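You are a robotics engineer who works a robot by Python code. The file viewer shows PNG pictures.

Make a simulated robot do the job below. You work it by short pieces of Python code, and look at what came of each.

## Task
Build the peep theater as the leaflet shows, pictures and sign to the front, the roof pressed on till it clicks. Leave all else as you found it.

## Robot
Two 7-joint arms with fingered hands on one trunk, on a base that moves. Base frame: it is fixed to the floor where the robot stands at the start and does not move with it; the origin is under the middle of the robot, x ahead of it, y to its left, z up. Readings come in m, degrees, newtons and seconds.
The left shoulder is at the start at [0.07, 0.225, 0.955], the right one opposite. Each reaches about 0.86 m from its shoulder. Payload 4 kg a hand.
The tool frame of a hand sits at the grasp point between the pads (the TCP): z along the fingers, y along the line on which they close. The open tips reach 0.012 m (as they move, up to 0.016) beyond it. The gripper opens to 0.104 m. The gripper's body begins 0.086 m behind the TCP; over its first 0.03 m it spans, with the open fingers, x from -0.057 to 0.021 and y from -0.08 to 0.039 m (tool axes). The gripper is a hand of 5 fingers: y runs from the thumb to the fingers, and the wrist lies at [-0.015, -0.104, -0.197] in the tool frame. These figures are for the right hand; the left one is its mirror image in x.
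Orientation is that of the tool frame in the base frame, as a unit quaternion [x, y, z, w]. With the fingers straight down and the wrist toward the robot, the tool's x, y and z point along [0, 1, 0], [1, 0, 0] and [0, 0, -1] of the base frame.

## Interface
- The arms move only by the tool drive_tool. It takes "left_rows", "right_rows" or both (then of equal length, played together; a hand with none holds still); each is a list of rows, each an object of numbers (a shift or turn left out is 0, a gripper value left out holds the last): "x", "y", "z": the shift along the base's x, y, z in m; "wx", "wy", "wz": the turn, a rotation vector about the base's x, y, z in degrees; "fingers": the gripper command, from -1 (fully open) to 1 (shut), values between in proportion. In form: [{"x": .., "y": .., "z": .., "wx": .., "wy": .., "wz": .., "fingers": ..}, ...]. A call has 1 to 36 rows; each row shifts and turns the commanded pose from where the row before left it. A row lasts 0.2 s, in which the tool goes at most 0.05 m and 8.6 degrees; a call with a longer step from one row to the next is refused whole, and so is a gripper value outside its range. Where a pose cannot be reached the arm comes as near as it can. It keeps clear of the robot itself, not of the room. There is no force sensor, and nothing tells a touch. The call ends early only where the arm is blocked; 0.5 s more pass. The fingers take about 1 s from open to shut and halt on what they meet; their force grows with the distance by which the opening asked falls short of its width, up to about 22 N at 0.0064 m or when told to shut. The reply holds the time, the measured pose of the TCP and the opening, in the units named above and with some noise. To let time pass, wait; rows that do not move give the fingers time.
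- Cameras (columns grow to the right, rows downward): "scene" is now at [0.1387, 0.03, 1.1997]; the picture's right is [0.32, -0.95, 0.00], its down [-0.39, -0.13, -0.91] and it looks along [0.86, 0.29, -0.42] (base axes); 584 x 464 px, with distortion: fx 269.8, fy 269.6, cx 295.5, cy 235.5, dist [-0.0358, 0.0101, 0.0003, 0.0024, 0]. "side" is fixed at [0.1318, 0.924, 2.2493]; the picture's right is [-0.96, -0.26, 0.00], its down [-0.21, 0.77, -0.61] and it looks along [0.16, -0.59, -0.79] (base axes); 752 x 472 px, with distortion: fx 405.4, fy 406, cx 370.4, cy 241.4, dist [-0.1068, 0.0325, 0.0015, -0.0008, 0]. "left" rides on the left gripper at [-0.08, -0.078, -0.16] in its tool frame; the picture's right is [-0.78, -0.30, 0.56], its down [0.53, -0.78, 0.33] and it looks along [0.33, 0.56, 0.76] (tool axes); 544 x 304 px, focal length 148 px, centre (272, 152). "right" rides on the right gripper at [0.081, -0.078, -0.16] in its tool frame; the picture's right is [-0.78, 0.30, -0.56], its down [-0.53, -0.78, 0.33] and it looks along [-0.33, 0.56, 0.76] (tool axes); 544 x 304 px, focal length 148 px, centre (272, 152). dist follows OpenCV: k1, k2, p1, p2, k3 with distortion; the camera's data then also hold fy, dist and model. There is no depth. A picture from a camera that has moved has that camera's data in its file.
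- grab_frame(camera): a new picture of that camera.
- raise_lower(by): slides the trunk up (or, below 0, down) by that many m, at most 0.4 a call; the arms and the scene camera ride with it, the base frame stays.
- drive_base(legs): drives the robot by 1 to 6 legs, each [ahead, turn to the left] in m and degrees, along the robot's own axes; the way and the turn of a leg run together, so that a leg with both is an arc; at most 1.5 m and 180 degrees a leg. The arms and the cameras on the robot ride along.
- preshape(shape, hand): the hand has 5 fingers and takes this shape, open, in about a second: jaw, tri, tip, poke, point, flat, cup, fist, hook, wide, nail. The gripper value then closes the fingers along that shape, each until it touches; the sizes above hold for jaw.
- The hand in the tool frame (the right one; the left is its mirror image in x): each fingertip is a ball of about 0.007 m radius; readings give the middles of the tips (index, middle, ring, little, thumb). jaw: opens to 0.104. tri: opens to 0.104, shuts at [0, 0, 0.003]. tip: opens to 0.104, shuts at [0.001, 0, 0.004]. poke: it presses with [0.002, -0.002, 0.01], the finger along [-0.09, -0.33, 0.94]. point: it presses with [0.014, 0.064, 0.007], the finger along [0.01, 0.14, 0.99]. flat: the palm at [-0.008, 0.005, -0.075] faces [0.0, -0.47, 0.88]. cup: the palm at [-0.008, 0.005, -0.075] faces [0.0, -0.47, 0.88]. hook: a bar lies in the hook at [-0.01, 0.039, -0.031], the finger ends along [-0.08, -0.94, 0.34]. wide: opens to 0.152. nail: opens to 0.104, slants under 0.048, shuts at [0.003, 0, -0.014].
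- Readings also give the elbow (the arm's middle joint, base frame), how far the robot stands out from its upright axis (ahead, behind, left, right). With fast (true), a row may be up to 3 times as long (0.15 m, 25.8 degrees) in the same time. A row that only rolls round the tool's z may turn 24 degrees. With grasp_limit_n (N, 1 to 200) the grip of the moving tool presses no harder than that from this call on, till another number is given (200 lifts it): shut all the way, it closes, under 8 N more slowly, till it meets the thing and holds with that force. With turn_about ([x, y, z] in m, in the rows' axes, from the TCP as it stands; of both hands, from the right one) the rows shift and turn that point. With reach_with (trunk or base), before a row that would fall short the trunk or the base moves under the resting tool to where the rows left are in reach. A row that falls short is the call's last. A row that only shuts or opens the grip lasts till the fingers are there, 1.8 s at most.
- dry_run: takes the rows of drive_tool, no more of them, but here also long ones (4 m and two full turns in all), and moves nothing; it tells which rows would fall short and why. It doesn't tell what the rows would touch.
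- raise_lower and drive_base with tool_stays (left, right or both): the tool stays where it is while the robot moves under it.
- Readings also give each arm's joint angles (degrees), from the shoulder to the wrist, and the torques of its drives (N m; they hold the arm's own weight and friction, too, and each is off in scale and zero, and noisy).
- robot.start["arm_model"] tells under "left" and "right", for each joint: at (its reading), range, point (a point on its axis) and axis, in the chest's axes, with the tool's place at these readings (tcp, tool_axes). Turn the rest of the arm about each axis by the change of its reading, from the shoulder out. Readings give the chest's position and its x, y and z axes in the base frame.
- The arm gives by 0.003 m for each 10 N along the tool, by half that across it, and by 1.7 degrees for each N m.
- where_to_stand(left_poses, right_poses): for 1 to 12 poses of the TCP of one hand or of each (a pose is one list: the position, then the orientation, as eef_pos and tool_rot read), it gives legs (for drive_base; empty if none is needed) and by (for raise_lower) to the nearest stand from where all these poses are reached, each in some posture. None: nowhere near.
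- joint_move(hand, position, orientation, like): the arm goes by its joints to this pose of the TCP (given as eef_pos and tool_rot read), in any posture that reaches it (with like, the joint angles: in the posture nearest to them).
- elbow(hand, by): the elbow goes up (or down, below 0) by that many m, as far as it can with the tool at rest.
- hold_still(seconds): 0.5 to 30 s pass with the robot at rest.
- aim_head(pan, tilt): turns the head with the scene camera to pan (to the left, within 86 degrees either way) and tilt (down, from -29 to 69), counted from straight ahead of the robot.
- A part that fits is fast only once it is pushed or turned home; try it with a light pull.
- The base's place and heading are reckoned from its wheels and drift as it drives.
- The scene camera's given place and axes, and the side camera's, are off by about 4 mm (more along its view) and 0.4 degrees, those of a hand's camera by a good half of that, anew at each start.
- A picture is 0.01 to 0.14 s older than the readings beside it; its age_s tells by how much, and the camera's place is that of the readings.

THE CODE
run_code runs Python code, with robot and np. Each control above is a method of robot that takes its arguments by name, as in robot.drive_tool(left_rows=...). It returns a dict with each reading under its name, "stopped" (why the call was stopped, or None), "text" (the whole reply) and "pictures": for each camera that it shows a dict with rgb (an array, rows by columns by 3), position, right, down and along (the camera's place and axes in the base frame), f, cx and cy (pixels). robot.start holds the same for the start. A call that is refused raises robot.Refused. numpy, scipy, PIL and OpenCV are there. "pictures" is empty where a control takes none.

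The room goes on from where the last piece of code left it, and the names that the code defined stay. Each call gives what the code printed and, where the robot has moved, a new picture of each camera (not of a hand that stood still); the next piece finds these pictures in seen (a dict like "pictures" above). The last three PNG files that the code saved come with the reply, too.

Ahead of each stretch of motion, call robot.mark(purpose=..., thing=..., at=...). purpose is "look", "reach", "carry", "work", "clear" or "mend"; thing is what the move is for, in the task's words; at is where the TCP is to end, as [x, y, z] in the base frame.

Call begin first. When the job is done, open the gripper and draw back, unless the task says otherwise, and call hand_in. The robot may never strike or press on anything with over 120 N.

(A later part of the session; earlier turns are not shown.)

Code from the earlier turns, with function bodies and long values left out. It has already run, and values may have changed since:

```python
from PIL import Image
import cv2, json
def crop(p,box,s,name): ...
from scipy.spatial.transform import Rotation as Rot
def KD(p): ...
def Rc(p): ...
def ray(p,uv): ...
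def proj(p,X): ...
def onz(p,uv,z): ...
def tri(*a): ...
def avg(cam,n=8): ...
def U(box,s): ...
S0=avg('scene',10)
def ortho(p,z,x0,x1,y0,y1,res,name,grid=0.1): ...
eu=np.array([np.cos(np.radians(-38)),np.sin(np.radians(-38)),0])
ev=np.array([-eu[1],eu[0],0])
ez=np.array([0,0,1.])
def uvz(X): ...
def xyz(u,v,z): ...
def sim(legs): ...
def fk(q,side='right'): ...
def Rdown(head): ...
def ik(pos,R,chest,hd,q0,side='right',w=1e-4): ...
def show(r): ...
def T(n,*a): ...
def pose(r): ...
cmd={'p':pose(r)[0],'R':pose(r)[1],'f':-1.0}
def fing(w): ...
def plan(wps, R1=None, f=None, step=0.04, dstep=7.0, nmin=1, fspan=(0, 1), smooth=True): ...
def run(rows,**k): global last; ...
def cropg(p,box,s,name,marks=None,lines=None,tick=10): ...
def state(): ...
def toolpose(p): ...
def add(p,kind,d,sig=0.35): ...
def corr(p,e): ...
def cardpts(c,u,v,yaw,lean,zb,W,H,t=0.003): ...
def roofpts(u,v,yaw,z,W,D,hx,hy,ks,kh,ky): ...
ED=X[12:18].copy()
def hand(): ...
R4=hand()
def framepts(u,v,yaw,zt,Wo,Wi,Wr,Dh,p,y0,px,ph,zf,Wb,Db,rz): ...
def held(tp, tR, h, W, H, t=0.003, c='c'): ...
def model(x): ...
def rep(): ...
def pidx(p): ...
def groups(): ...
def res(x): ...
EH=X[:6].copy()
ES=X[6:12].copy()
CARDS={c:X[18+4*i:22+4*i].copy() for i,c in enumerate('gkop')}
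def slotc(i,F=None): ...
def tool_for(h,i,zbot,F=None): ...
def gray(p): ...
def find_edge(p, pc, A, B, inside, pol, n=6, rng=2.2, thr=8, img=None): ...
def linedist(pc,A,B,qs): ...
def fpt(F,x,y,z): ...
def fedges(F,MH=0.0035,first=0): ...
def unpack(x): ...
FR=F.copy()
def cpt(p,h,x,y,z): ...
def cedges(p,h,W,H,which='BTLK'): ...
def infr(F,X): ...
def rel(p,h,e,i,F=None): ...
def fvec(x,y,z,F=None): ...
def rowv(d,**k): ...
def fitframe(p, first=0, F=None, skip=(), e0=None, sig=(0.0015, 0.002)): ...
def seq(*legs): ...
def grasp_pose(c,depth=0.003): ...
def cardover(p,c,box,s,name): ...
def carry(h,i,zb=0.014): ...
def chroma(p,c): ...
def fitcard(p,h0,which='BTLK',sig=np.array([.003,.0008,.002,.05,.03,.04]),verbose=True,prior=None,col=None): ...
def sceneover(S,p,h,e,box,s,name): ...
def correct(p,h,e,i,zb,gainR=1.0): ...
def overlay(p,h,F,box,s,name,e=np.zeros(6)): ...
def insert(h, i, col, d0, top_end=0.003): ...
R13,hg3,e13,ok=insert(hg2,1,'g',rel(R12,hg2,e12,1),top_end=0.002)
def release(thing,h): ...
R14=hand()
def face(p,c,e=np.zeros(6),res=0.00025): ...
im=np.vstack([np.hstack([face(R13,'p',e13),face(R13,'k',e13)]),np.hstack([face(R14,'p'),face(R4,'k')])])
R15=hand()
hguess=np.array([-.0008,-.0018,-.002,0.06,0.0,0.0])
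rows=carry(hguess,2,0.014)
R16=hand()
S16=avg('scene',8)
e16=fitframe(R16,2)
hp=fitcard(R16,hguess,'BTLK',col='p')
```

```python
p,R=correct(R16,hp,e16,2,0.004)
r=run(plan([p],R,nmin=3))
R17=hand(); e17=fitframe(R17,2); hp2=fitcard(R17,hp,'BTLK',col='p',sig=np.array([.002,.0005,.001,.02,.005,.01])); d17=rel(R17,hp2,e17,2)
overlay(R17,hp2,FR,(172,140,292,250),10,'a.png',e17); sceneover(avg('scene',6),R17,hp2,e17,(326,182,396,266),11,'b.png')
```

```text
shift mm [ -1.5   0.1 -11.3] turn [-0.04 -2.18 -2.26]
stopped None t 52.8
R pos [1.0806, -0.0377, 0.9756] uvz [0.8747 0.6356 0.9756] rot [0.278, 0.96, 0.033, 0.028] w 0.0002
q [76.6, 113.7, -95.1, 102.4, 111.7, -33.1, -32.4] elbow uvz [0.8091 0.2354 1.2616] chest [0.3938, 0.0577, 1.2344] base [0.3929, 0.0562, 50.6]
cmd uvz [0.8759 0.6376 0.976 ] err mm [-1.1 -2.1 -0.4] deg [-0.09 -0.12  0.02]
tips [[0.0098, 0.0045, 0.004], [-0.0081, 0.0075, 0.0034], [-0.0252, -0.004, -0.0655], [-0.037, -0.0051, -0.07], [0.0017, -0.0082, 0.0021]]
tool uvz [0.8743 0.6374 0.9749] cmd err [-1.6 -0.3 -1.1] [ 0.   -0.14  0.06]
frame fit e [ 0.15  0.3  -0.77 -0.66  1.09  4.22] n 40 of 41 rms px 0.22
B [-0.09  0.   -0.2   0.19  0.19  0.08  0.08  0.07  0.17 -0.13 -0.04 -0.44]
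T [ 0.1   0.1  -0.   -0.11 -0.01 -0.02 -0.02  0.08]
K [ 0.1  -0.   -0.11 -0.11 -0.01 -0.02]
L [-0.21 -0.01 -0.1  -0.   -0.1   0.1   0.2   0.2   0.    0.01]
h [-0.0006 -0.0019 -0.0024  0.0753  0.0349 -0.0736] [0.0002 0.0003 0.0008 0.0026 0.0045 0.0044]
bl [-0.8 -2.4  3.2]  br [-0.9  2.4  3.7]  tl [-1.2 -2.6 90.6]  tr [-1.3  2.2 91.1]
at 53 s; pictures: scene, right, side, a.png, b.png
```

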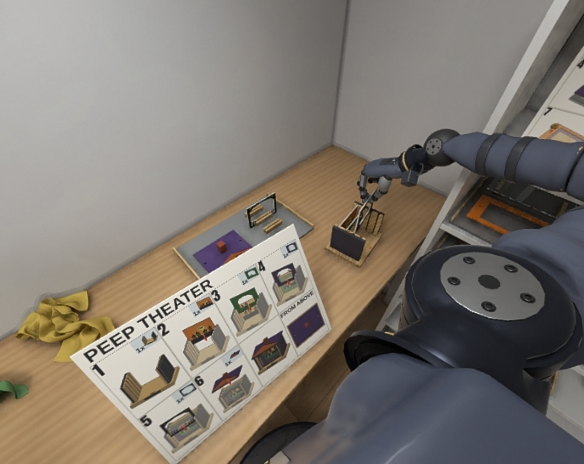

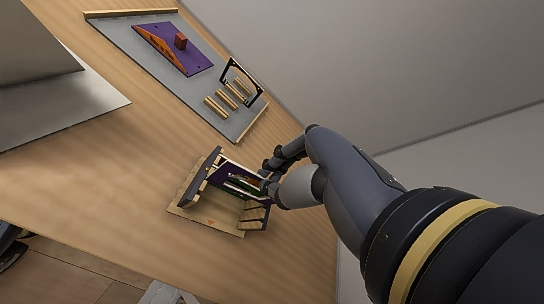

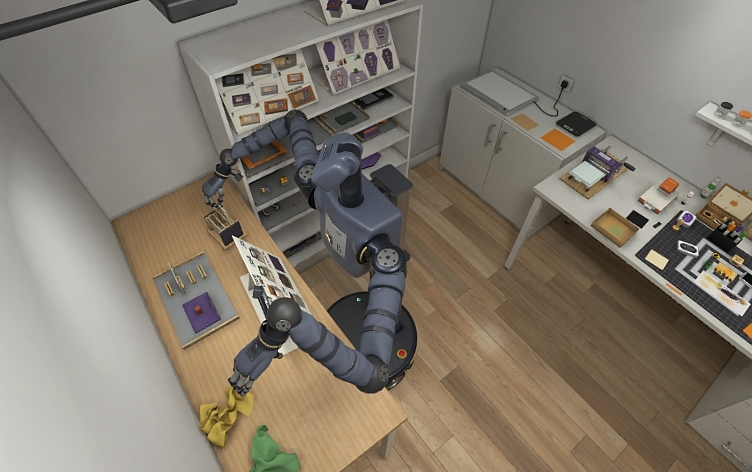

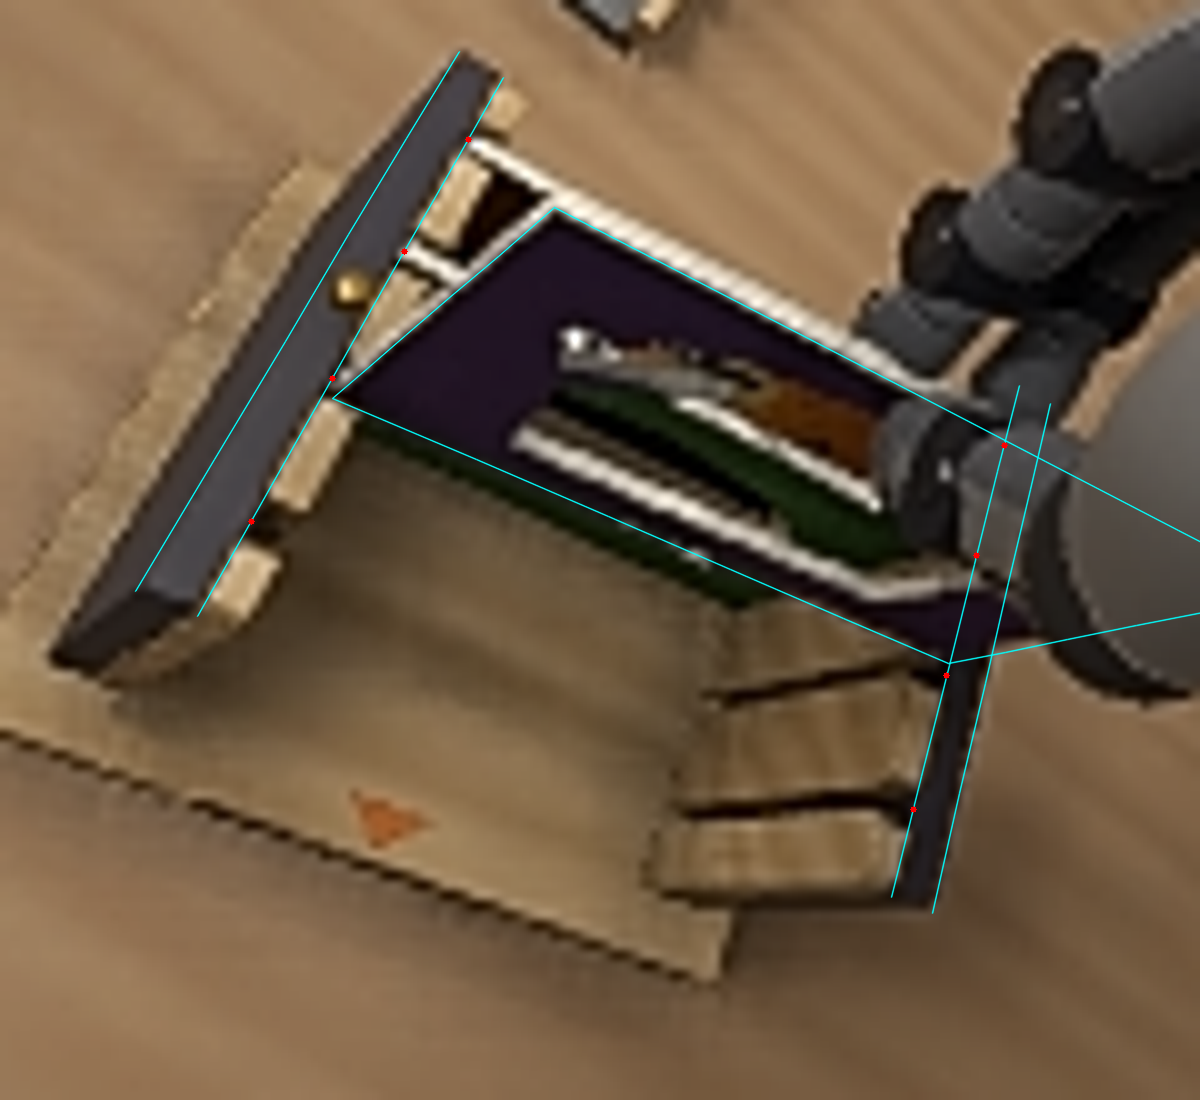

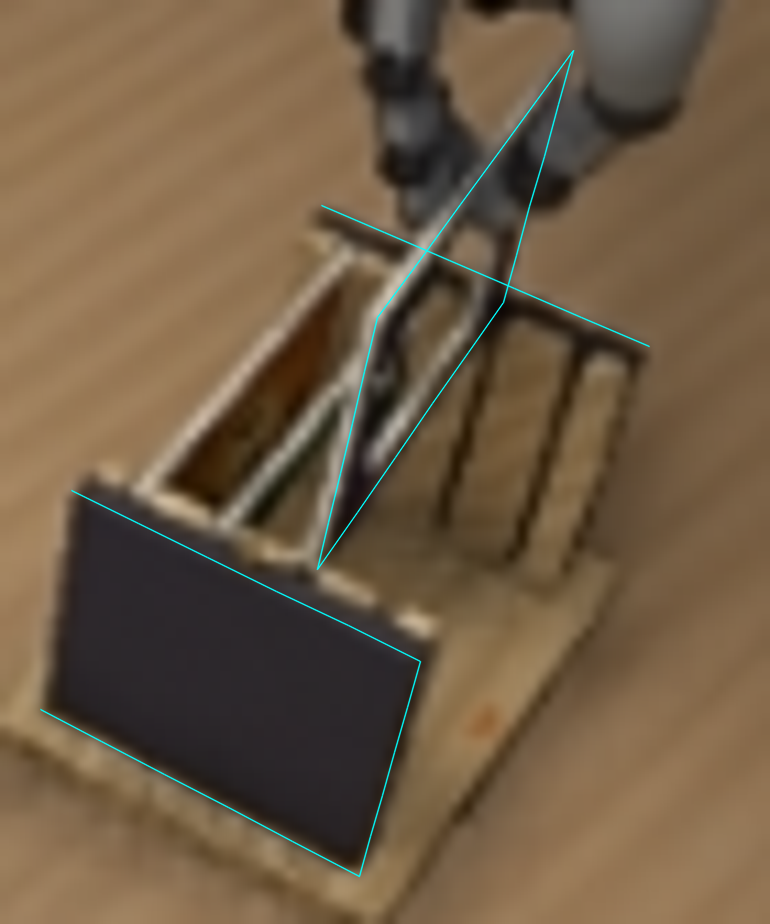

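```python
last=robot.hold_still(seconds=1.0); print(last['right_fingertips'],last['right_gripper_width'])
R18=hand(); e18=fitframe(R18,2); hp3=fitcard(R18,hp2,'BTLK',col='p',sig=np.array([.002,.0005,.001,.02,.01,.03])); d18=rel(R18,hp3,e18,2)
```

```text
[[0.0098, 0.0045, 0.004], [-0.0081, 0.0075, 0.0034], [-0.0252, -0.004, -0.0655], [-0.037, -0.0051, -0.07], [0.0017, -0.0082, 0.0021]] 0.0002
tool uvz [0.8743 0.6373 0.9752] cmd err [-1.6 -0.3 -0.8] [ 0.03 -0.16  0.07]
frame fit e [-0.04  0.49 -0.46 -0.7   0.34  2.8 ] n 39 of 41 rms px 0.19
B [-0.01 -0.11 -0.21  0.08  0.18  0.08  0.07  0.07  0.17 -0.13  0.06 -0.54]
T [ 0.12  0.01  0.01 -0.1   0.   -0.   -0.    0.09]
K [ 0.02  0.01 -0.09 -0.1  -0.   -0.  ]
L [-0.08  0.01 -0.09  0.11 -0.09  0.    0.2   0.1  -0.   -0.11]
h [-0.0007 -0.0019 -0.0026  0.0769  0.0398 -0.0781] [0.0002 0.0003 0.0008 0.0026 0.0048 0.0044]
bl [-1.1 -2.6  3.6]  br [-1.2  2.6  3.6]  tl [-1.  -2.8 91. ]  tr [-1.1  2.4 90.9]
at 54 s; pictures: scene, side
```

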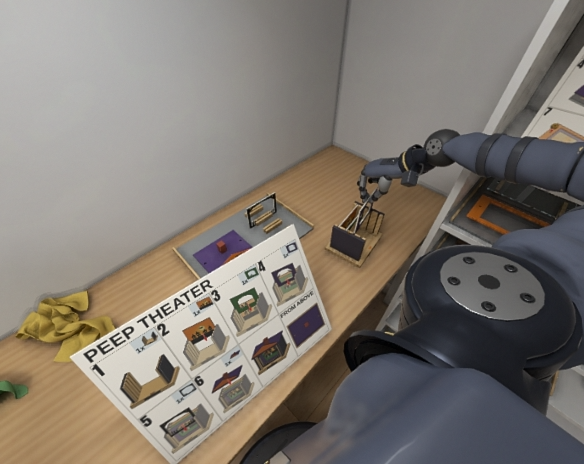

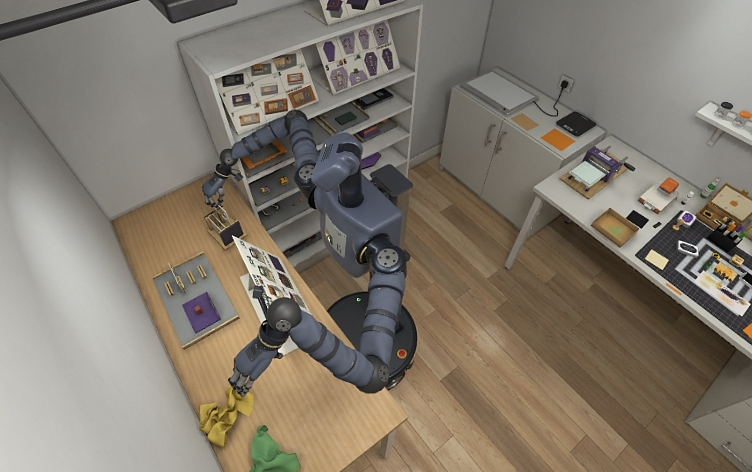

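```python
p,R=correct(R18,hp3,e18,2,0.003)
r=run(plan([p],R,nmin=2))
R19=hand(); e19=fitframe(R19,2); hp4=fitcard(R19,hp3,'BTLK',col='p',sig=np.array([.002,.0005,.001,.02,.01,.03]),verbose=False); print(hp4); d19=rel(R19,hp4,e19,2)
if np.abs(d19[:2,0]).max()<0.0015 and abs(d19[0,1]-d19[1,1])<0.002 and np.abs(d19[:2,1]).max()<0.002:
    R20,hp5,e20,ok=insert(hp4,2,'p',d19,top_end=0.002)
else: overlay(R19,hp4,FR,(172,140,292,250),10,'a.png',e19)
```

```text
shift mm [ 1.1  0.4 -0.6] turn [-0.11  0.03 -2.5 ]
stopped None t 54.7
R pos [1.0816, -0.0359, 0.9755] uvz [0.8744 0.6376 0.9755] rot [0.3, 0.953, 0.033, 0.028] w 0.0002
q [74.8, 113.8, -94.1, 103.3, 108.9, -31.3, -27.4] elbow uvz [0.8094 0.2363 1.2617] chest [0.3936, 0.0577, 1.2344] base [0.3929, 0.0562, 50.6]
cmd uvz [0.877  0.638  0.9754] err mm [-2.6 -0.4  0.1] deg [ 0.12 -0.09 -0.11]
tips [[0.0098, 0.0045, 0.004], [-0.0081, 0.0075, 0.0034], [-0.0252, -0.004, -0.0655], [-0.037, -0.0051, -0.07], [0.0017, -0.0082, 0.0021]]
tool uvz [0.8756 0.6377 0.9743] cmd err [-1.4 -0.3 -1.1] [ 0.17 -0.11 -0.13]
frame fit e [ 0.36 -0.12 -0.86 -1.84  2.08  5.66] n 40 of 41 rms px 0.27
[-0.0007 -0.0019 -0.0026  0.0767  0.0418 -0.0796]
bl [-0.6  0.5  3.6]  br [-0.6  0.7  3.1]  tl [-0.3  0.4 90.9]  tr [-0.3  0.6 90.5]  
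stopped None t 56.0
R pos [1.0829, -0.0366, 0.9549] uvz [0.8759 0.6379 0.9549] rot [0.3, 0.953, 0.033, 0.028] w 0.0001
q [74.9, 112.5, -97.4, 102.3, 109.8, -28.1, -29.1] elbow uvz [0.8073 0.2409 1.2606] chest [0.3937, 0.0577, 1.2344] base [0.3929, 0.0562, 50.6]
cmd uvz [0.8775 0.6376 0.9564] err mm [-1.6  0.2 -1.5] deg [ 0.12 -0.09 -0.11]
tips [[0.0085, 0.0049, 0.0042], [-0.0091, 0.0074, 0.0038], [-0.0252, -0.004, -0.0655], [-0.037, -0.0051, -0.07], [0.0017, -0.0082, 0.0021]]
tool uvz [0.8755 0.6373 0.955 ] cmd err [-1.9 -0.3 -1.4] [ 0.26 -0.15 -0.  ]
frame fit e [ 0.94 -0.13  0.21 -1.96  0.81  2.38] n 39 of 41 rms px 0.18
bl [  0.2  -0.7 -15.5]  br [  0.2  -1.6 -16.3]  tl [ 0.8  1.3 71.8]  tr [ 0.8  0.5 71. ]  
dh [-0.0002  0.     -0.0003  0.0284  0.0005  0.0077]
NOT OK
at 56 s; pictures: scene, right, side, a.png
```

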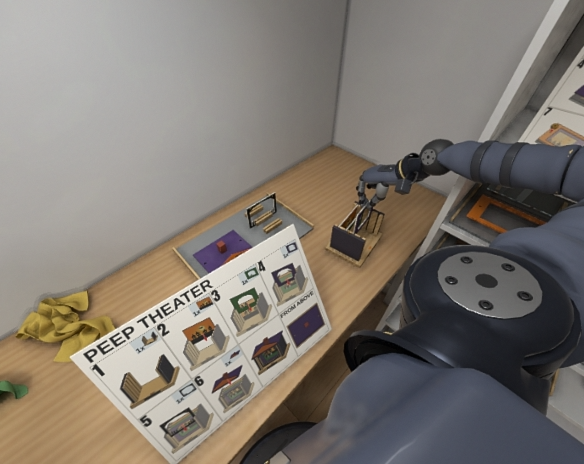

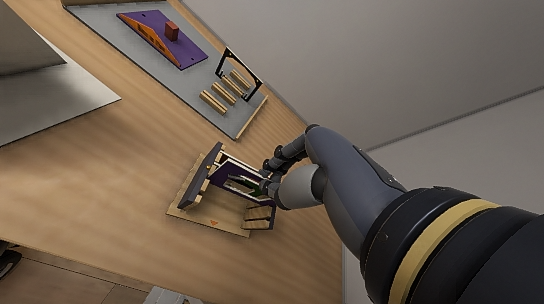

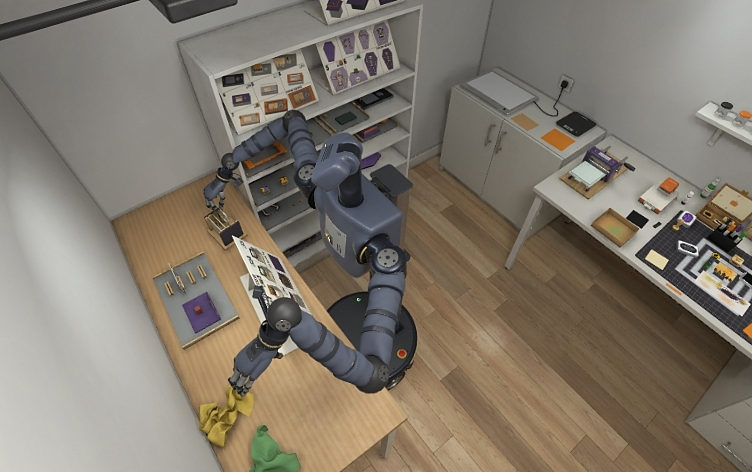

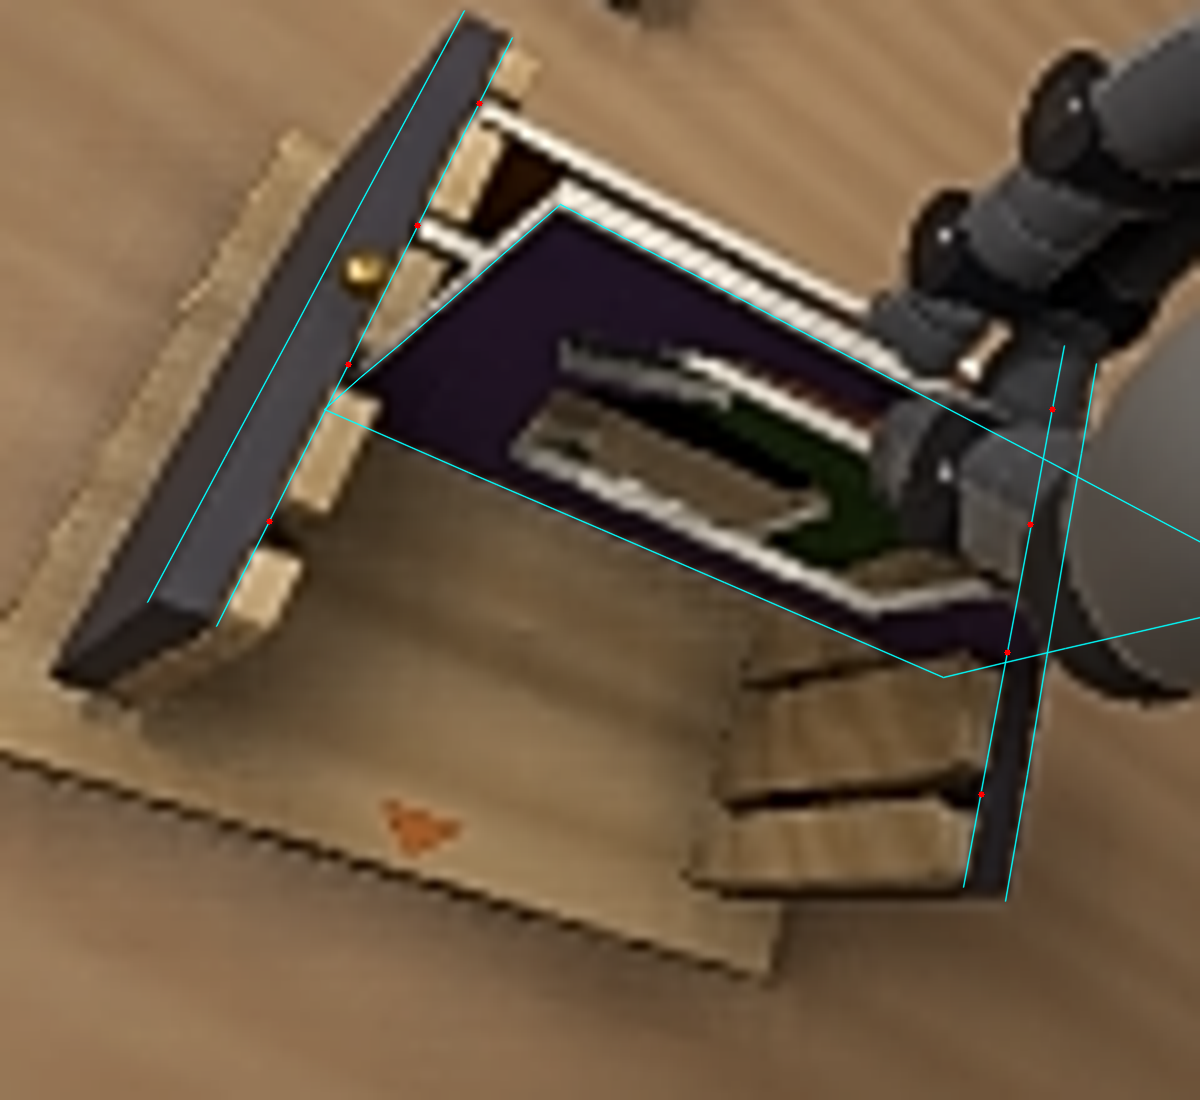

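```python
def finish(p,h,e,i,top_end=0.002,gain=0.6):
    d=rel(p,h,e,i); t=d[2:].mean(0)
    _,R=correct(p,h,e,i,0,gain)
    rows=plan([cmd['p']+fvec(-t[0]*.7,-t[1]*.9,top_end-t[2])],step=0.013)
    w=np.degrees(Rot.from_matrix(R@cmd['R'].T).as_rotvec())
    for k in range(3): rows[k]['wx'],rows[k]['wy'],rows[k]['wz']=map(float,w/3)
    run(rows)
    p=hand(); e=fitframe(p,i); h3=fitcard(p,h,'TK',sig=np.array([.001,.0005,.001,.01,.003,.01]),verbose=False); rel(p,h3,e,i); print('dh',h3-h)
    overlay(p,h3,FR,(130,100,330,280),6,'a.png',e); return p,h3,e
R21,hp6,e21=finish(R20,hp5,e20,2)
```

```text
bl [  0.2  -0.7 -15.5]  br [  0.2  -1.6 -16.3]  tl [ 0.8  1.3 71.8]  tr [ 0.8  0.5 71. ]  
shift mm [-0.6 -0.9 16. ] turn [ 0.58 -0.61  0.25]
stopped None t 58.0
R pos [1.0827, -0.0389, 0.8864] uvz [0.8771 0.6359 0.8864] rot [0.3, 0.953, 0.035, 0.032] w 0.0009
q [77.9, 107.4, -111.6, 97.9, 116.6, -17.1, -38.6] elbow uvz [0.8149 0.2629 1.2441] chest [0.3938, 0.0577, 1.2344] base [0.3929, 0.0562, 50.6]
cmd uvz [0.8771 0.6368 0.887 ] err mm [ 0.1 -0.8 -0.6] deg [-0.38  0.01 -0.37]
tips [[0.0092, 0.0038, 0.0042], [-0.0091, 0.0074, 0.0038], [-0.0252, -0.004, -0.0655], [-0.037, -0.0051, -0.07], [0.0017, -0.0082, 0.0021]]
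tool uvz [0.8754 0.6363 0.8853] cmd err [-1.6 -0.5 -1.7] [-0.33  0.09 -0.21]
frame fit e [ 0.44 -0.26  0.13 -0.05 -0.56  1.9 ] n 38 of 41 rms px 0.27
bl [  0.4  -2.2 -86. ]  br [  0.4  -2.4 -86. ]  tl [ 0.4 -0.6  1.3]  tr [ 0.4 -0.8  1.4]  
dh [-0.0001 -0.0003  0.0002 -0.0021 -0.0002 -0.007 ]
at 58 s; pictures: scene, right, side, a.png
```

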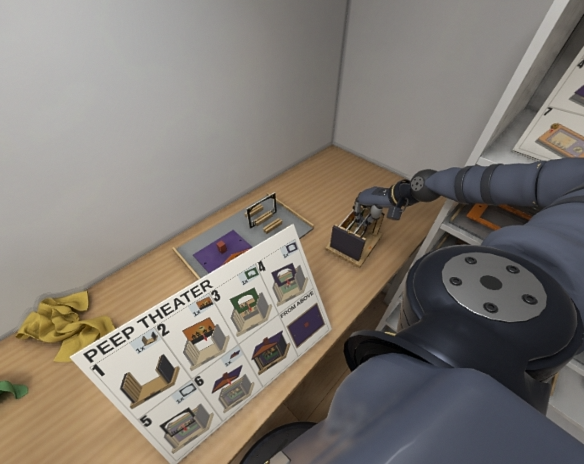

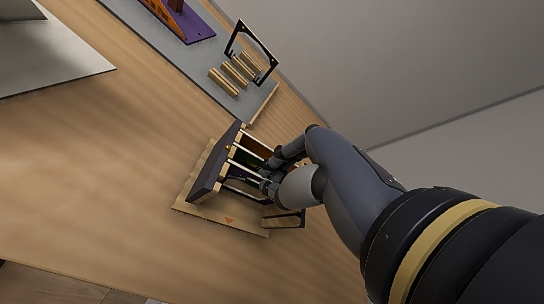

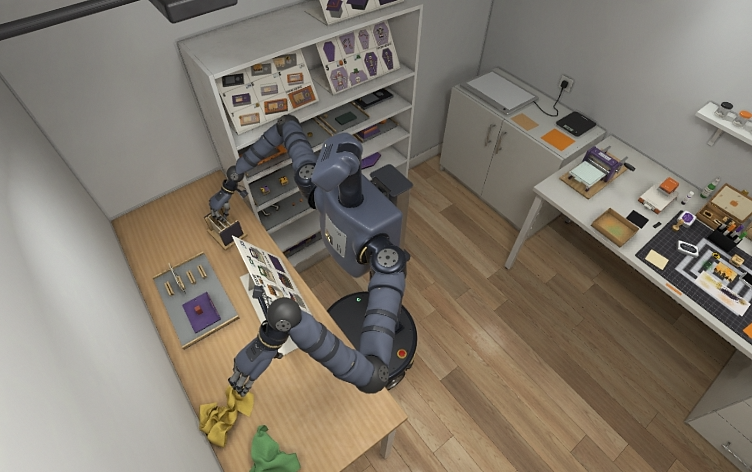

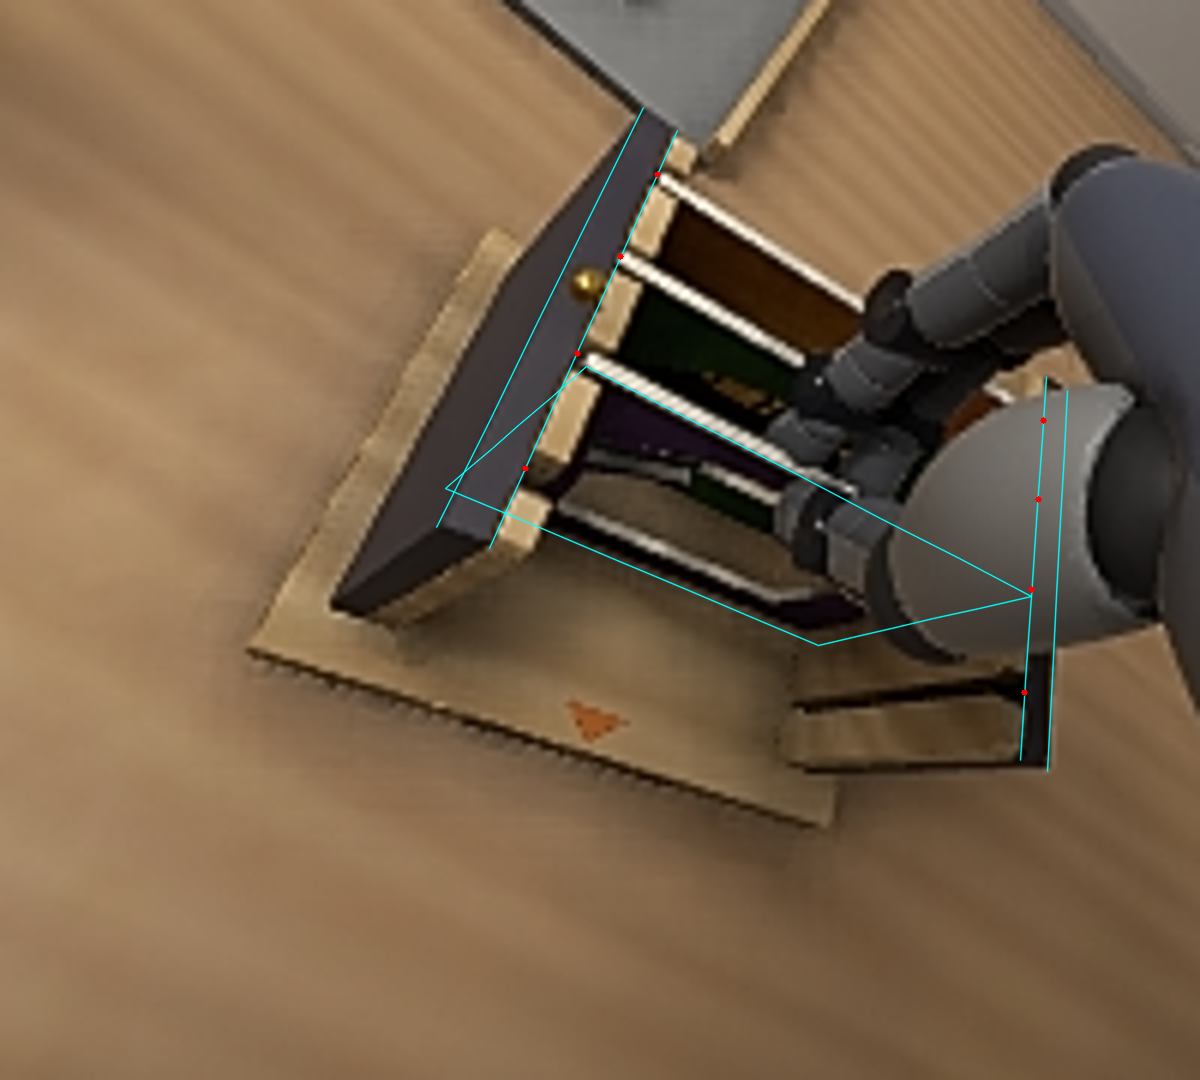

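```python
S21=avg('scene',6); Sd21=avg('side',6)
def armpts(r):
    ch=np.array(r['chest position']); A=np.array(r['chest axes']).T
    return fk(np.array(r['right_joint angles']))[2]@A.T+ch
ap=armpts(last); print(np.array([uvz(a) for a in ap]))
post=[(xyz(0.96,0.469,0.0),xyz(0.96,0.469,1.48))]
cropg(corr(S21,ES),(380,60,584,300),5,'a.png',marks=ap[4:7],lines=post)
cropg(corr(Sd21,ED),(190,60,330,280),5,'b.png',marks=ap[3:7],lines=post)
cropg(corr(S0,ES),(380,0,584,420),3,'c.png',lines=post)
```

```text
[[0.4313 0.3544 1.2345]
 [0.5013 0.3529 1.2344]
 [0.5952 0.322  1.2406]
 [0.82   0.2655 1.2441]
 [0.8556 0.3428 1.1893]
 [0.8898 0.5155 1.0735]
 [0.8895 0.5524 1.0326]]
at 58 s; pictures: a.png, b.png, c.png
```

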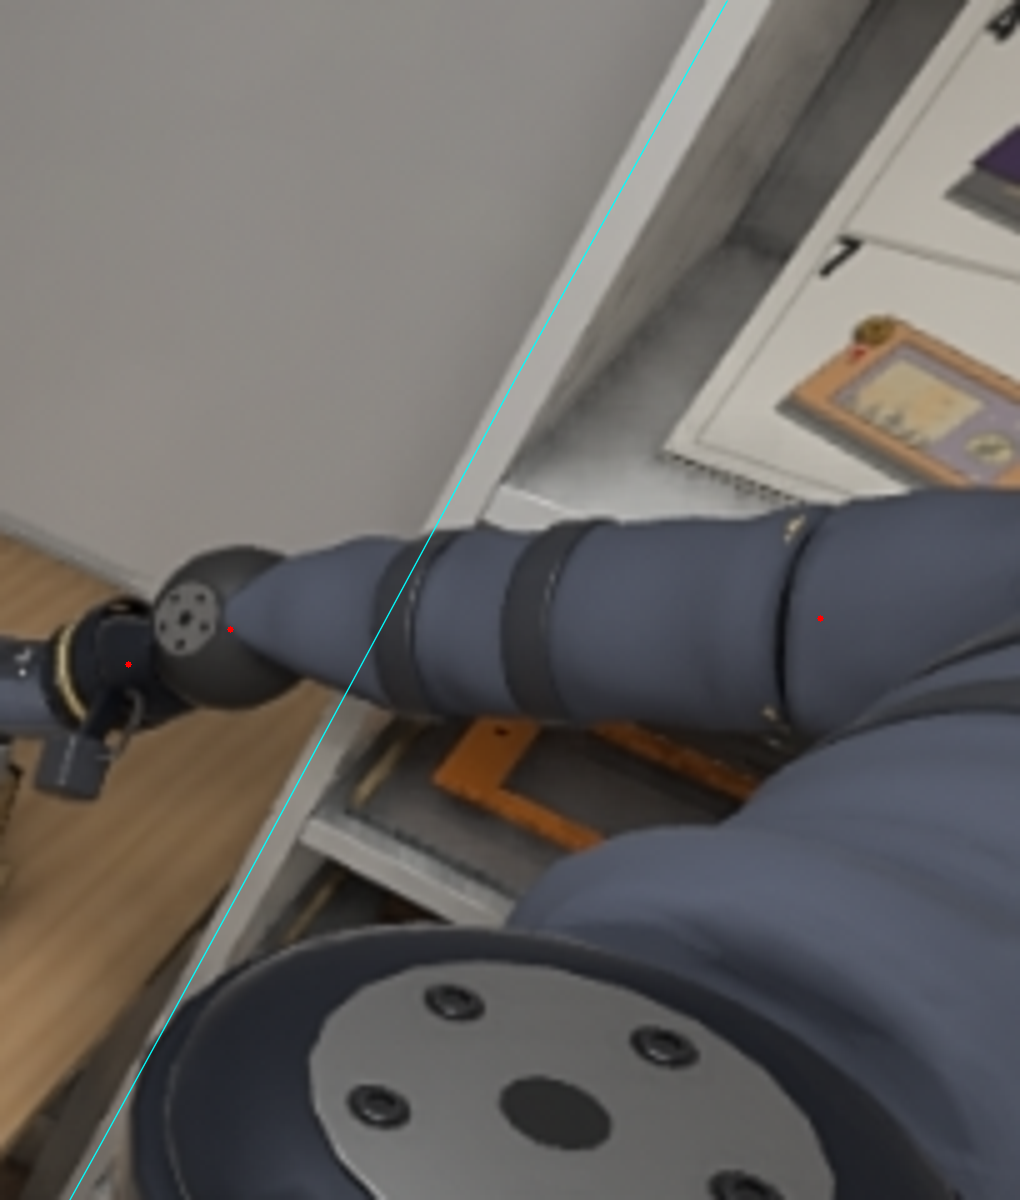

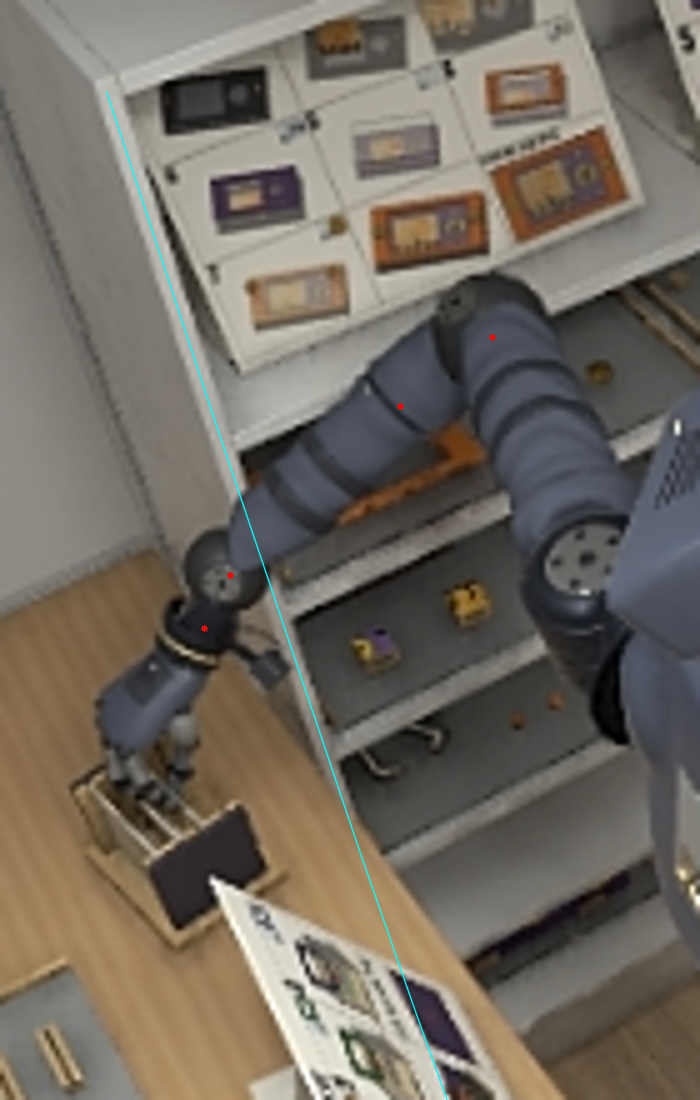

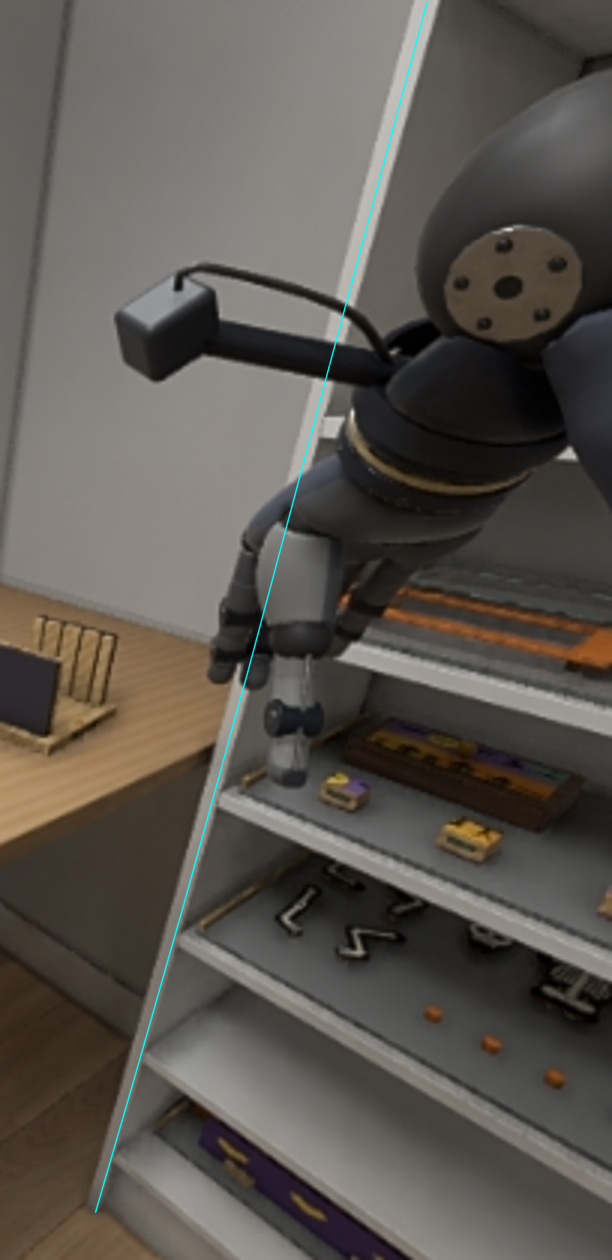

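```python
def plane(p,a,b):
    o,d1=ray(p,a);_,d2=ray(p,b); d=d1[:2]/np.linalg.norm(d1[:2])+d2[:2]/np.linalg.norm(d2[:2]); return o[:2],d/np.linalg.norm(d)
A_=U((380,60),5);B_=U((190,60),5);C_=U((380,0),3)
pl=[plane(corr(S21,ES),A_(707,0),A_(428,510)),plane(corr(Sd21,ED),B_(96,90),B_(322,765)),plane(corr(S0,ES),C_(414,0),C_(205,780))]
A=np.array([[-d[1],d[0]] for o,d in pl]); b=np.array([np.array([-d[1],d[0]])@o for o,d in pl]); x=np.linalg.lstsq(A,b,rcond=None)[0]; print('post outer corner',uvz(x),A@x-b)
def face2(p,c,e=np.zeros(6),res=0.000125):
    u,v,yaw,lean=CARDS[c]; xs=np.arange(-.07,.07,res); zs=np.arange(.89,.85,-res); Xg,Zg=np.meshgrid(xs,zs)
    Uu=u+Xg*np.cos(yaw); Vv=v-0.0015+Xg*np.sin(yaw); pts=Uu.ravel()[:,None]*eu+Vv.ravel()[:,None]*ev+Zg.ravel()[:,None]*ez
    uv=proj(corr(p,EH+e),pts).reshape(*Xg.shape,2).astype(np.float32); im=cv2.remap(p['rgb'],uv[...,0],uv[...,1],cv2.INTER_CUBIC)
    for z in np.arange(.88,.864,-.005):
        for xx in (-.034,-.025,-.016,0):
            k=int((.89-z)/res); j=int((xx+.07)/res); cv2.line(im,(j-8,k),(j+8,k),(0,255,255),1)
    return im
Image.fromarray(np.vstack([face2(R21,'k',e21),face2(R13,'k',e13),face2(R15,'k')])).save('a.png')
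```

```text
post outer corner [0.9555 0.4761 0.    ] [ 0.0031 -0.0014 -0.0018]
at 58 s; pictures: a.png
```

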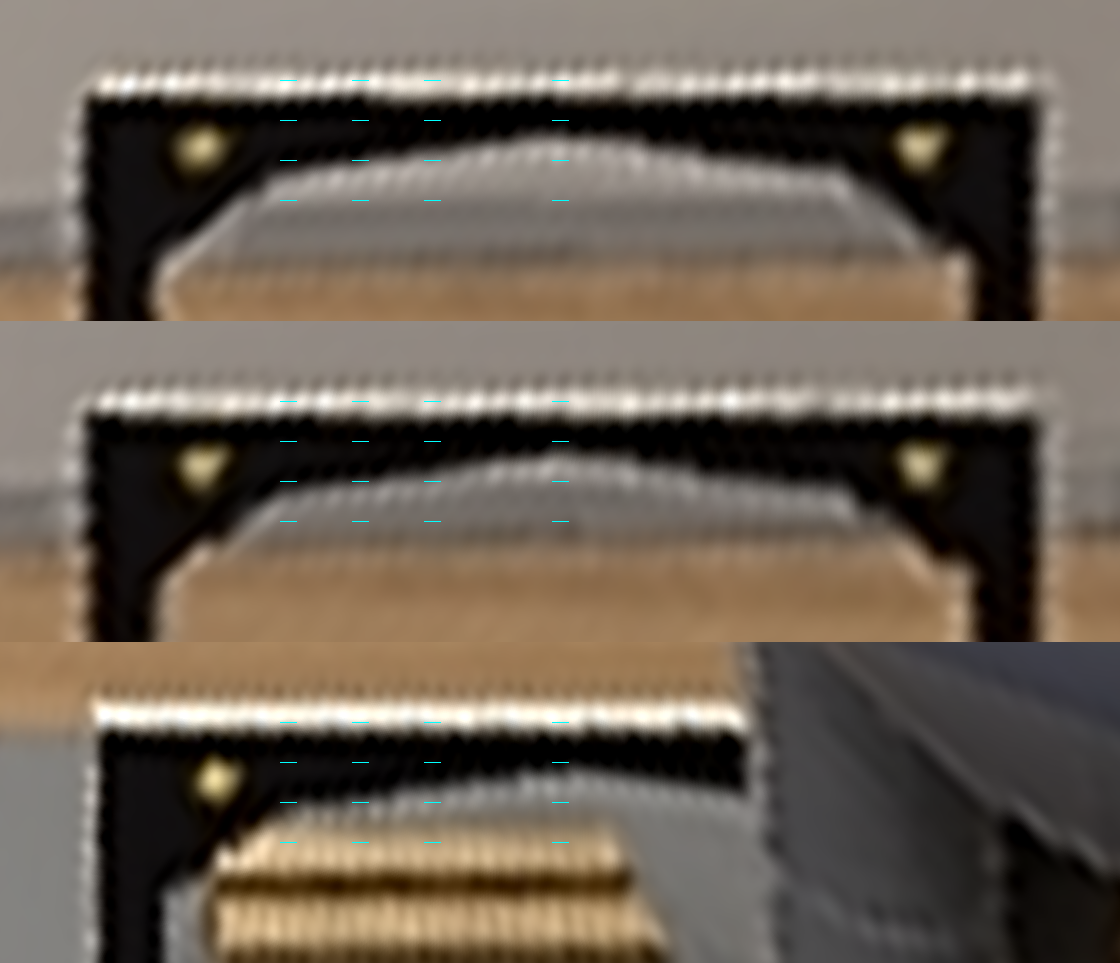

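```python
release('purple picture card',hp6)
Rc2=hand(); e=fitframe(Rc2,2); overlay(Rc2,None,FR,(130,110,330,290),6,'b.png',e)
g=xyz(CARDS['k'][0]-0.025+0.002,CARDS['k'][1]+0.0008+0.0025,0.879); Rg=Rdown(50.4)
robot.mark(purpose='reach',thing='black picture card',at=g.tolist())
rows=plan([cmd['p']+xyz(-.012,.025,0.018),g+xyz(.01,-.015,0.045),g+[0,0,0.020]],Rg,f=fing(0.03),step=0.045)
r=run(rows)
R22=hand(); cardover(R22,'k',(200,115,350,265),8,'a.png')
hk0=fitcard(R22,np.array([-.025,-.002,.019,0,0,0.]),'TLK',sig=np.array([.003,.002,.001,.01,.005,.02]))
```

```text
stopped None t 59.5
R pos [1.0809, -0.0404, 0.9102] uvz [0.8766 0.6336 0.9102] rot [0.297, 0.954, 0.037, 0.031] w 0.0076
q [76.6, 109.9, -106.6, 99.8, 114.7, -20.8, -36.3] elbow uvz [0.8149 0.2529 1.2507] chest [0.3933, 0.0577, 1.2344] base [0.3929, 0.0562, 50.6]
cmd uvz [0.8774 0.6347 0.9115] err mm [-0.7 -1.  -1.3] deg [-0.15  0.05 -0.  ]
tips [[0.0092, 0.0092, 0.0037], [-0.0092, 0.0109, 0.0036], [-0.0248, -0.0061, -0.0629], [-0.0369, -0.0068, -0.0671], [0.0005, -0.011, 0.0027]]
tool uvz [0.8758 0.6344 0.9109] cmd err [-1.5 -0.3 -0.6] [-0.    0.05  0.  ]
frame fit e [-0.34  0.07 -0.43 -0.96  0.46  2.75] n 34 of 41 rms px 0.19
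stopped None t 62.0
R pos [1.1349, 0.2972, 0.8971] uvz [0.7113 0.9329 0.8971] rot [0.339, 0.941, -0.003, 0.002] w 0.0309
q [72.1, 57.7, -86.9, 72.0, 70.4, -40.6, 22.9] elbow uvz [0.7741 0.5317 1.175 ] chest [0.3944, 0.0589, 1.2318] base [0.3929, 0.0562, 50.6]
cmd uvz [0.7141 0.9331 0.899 ] err mm [-2.7 -0.2 -1.9] deg [-0.4  -0.1  -0.02]
tips [[0.0086, 0.023, 0.004], [-0.0091, 0.022, 0.0036], [-0.0251, -0.0073, -0.0551], [-0.0371, -0.0079, -0.0613], [-0.0003, -0.0232, 0.0036]]
tool uvz [0.712  0.9313 0.8959] cmd err [-2.1 -1.8 -3.1] [-0.24 -0.24  0.08]
T [0.1 0.1 0.1 0.  0.2 0.1 0.1 0.1]
K [-0.1 -0.2 -0.1 -0.1 -0.2 -0.2]
L [-0.11 -0.11 -0.01 -0.01  0.09  0.09 -0.11 -0.01  0.09  0.1 ]
h [-0.0272 -0.0018  0.0188 -0.01    0.0033  0.0109] [0.0004 0.0005 0.001  0.011  0.0058 0.0087]
at 62 s; pictures: scene, right, side, b.png, a.png
```

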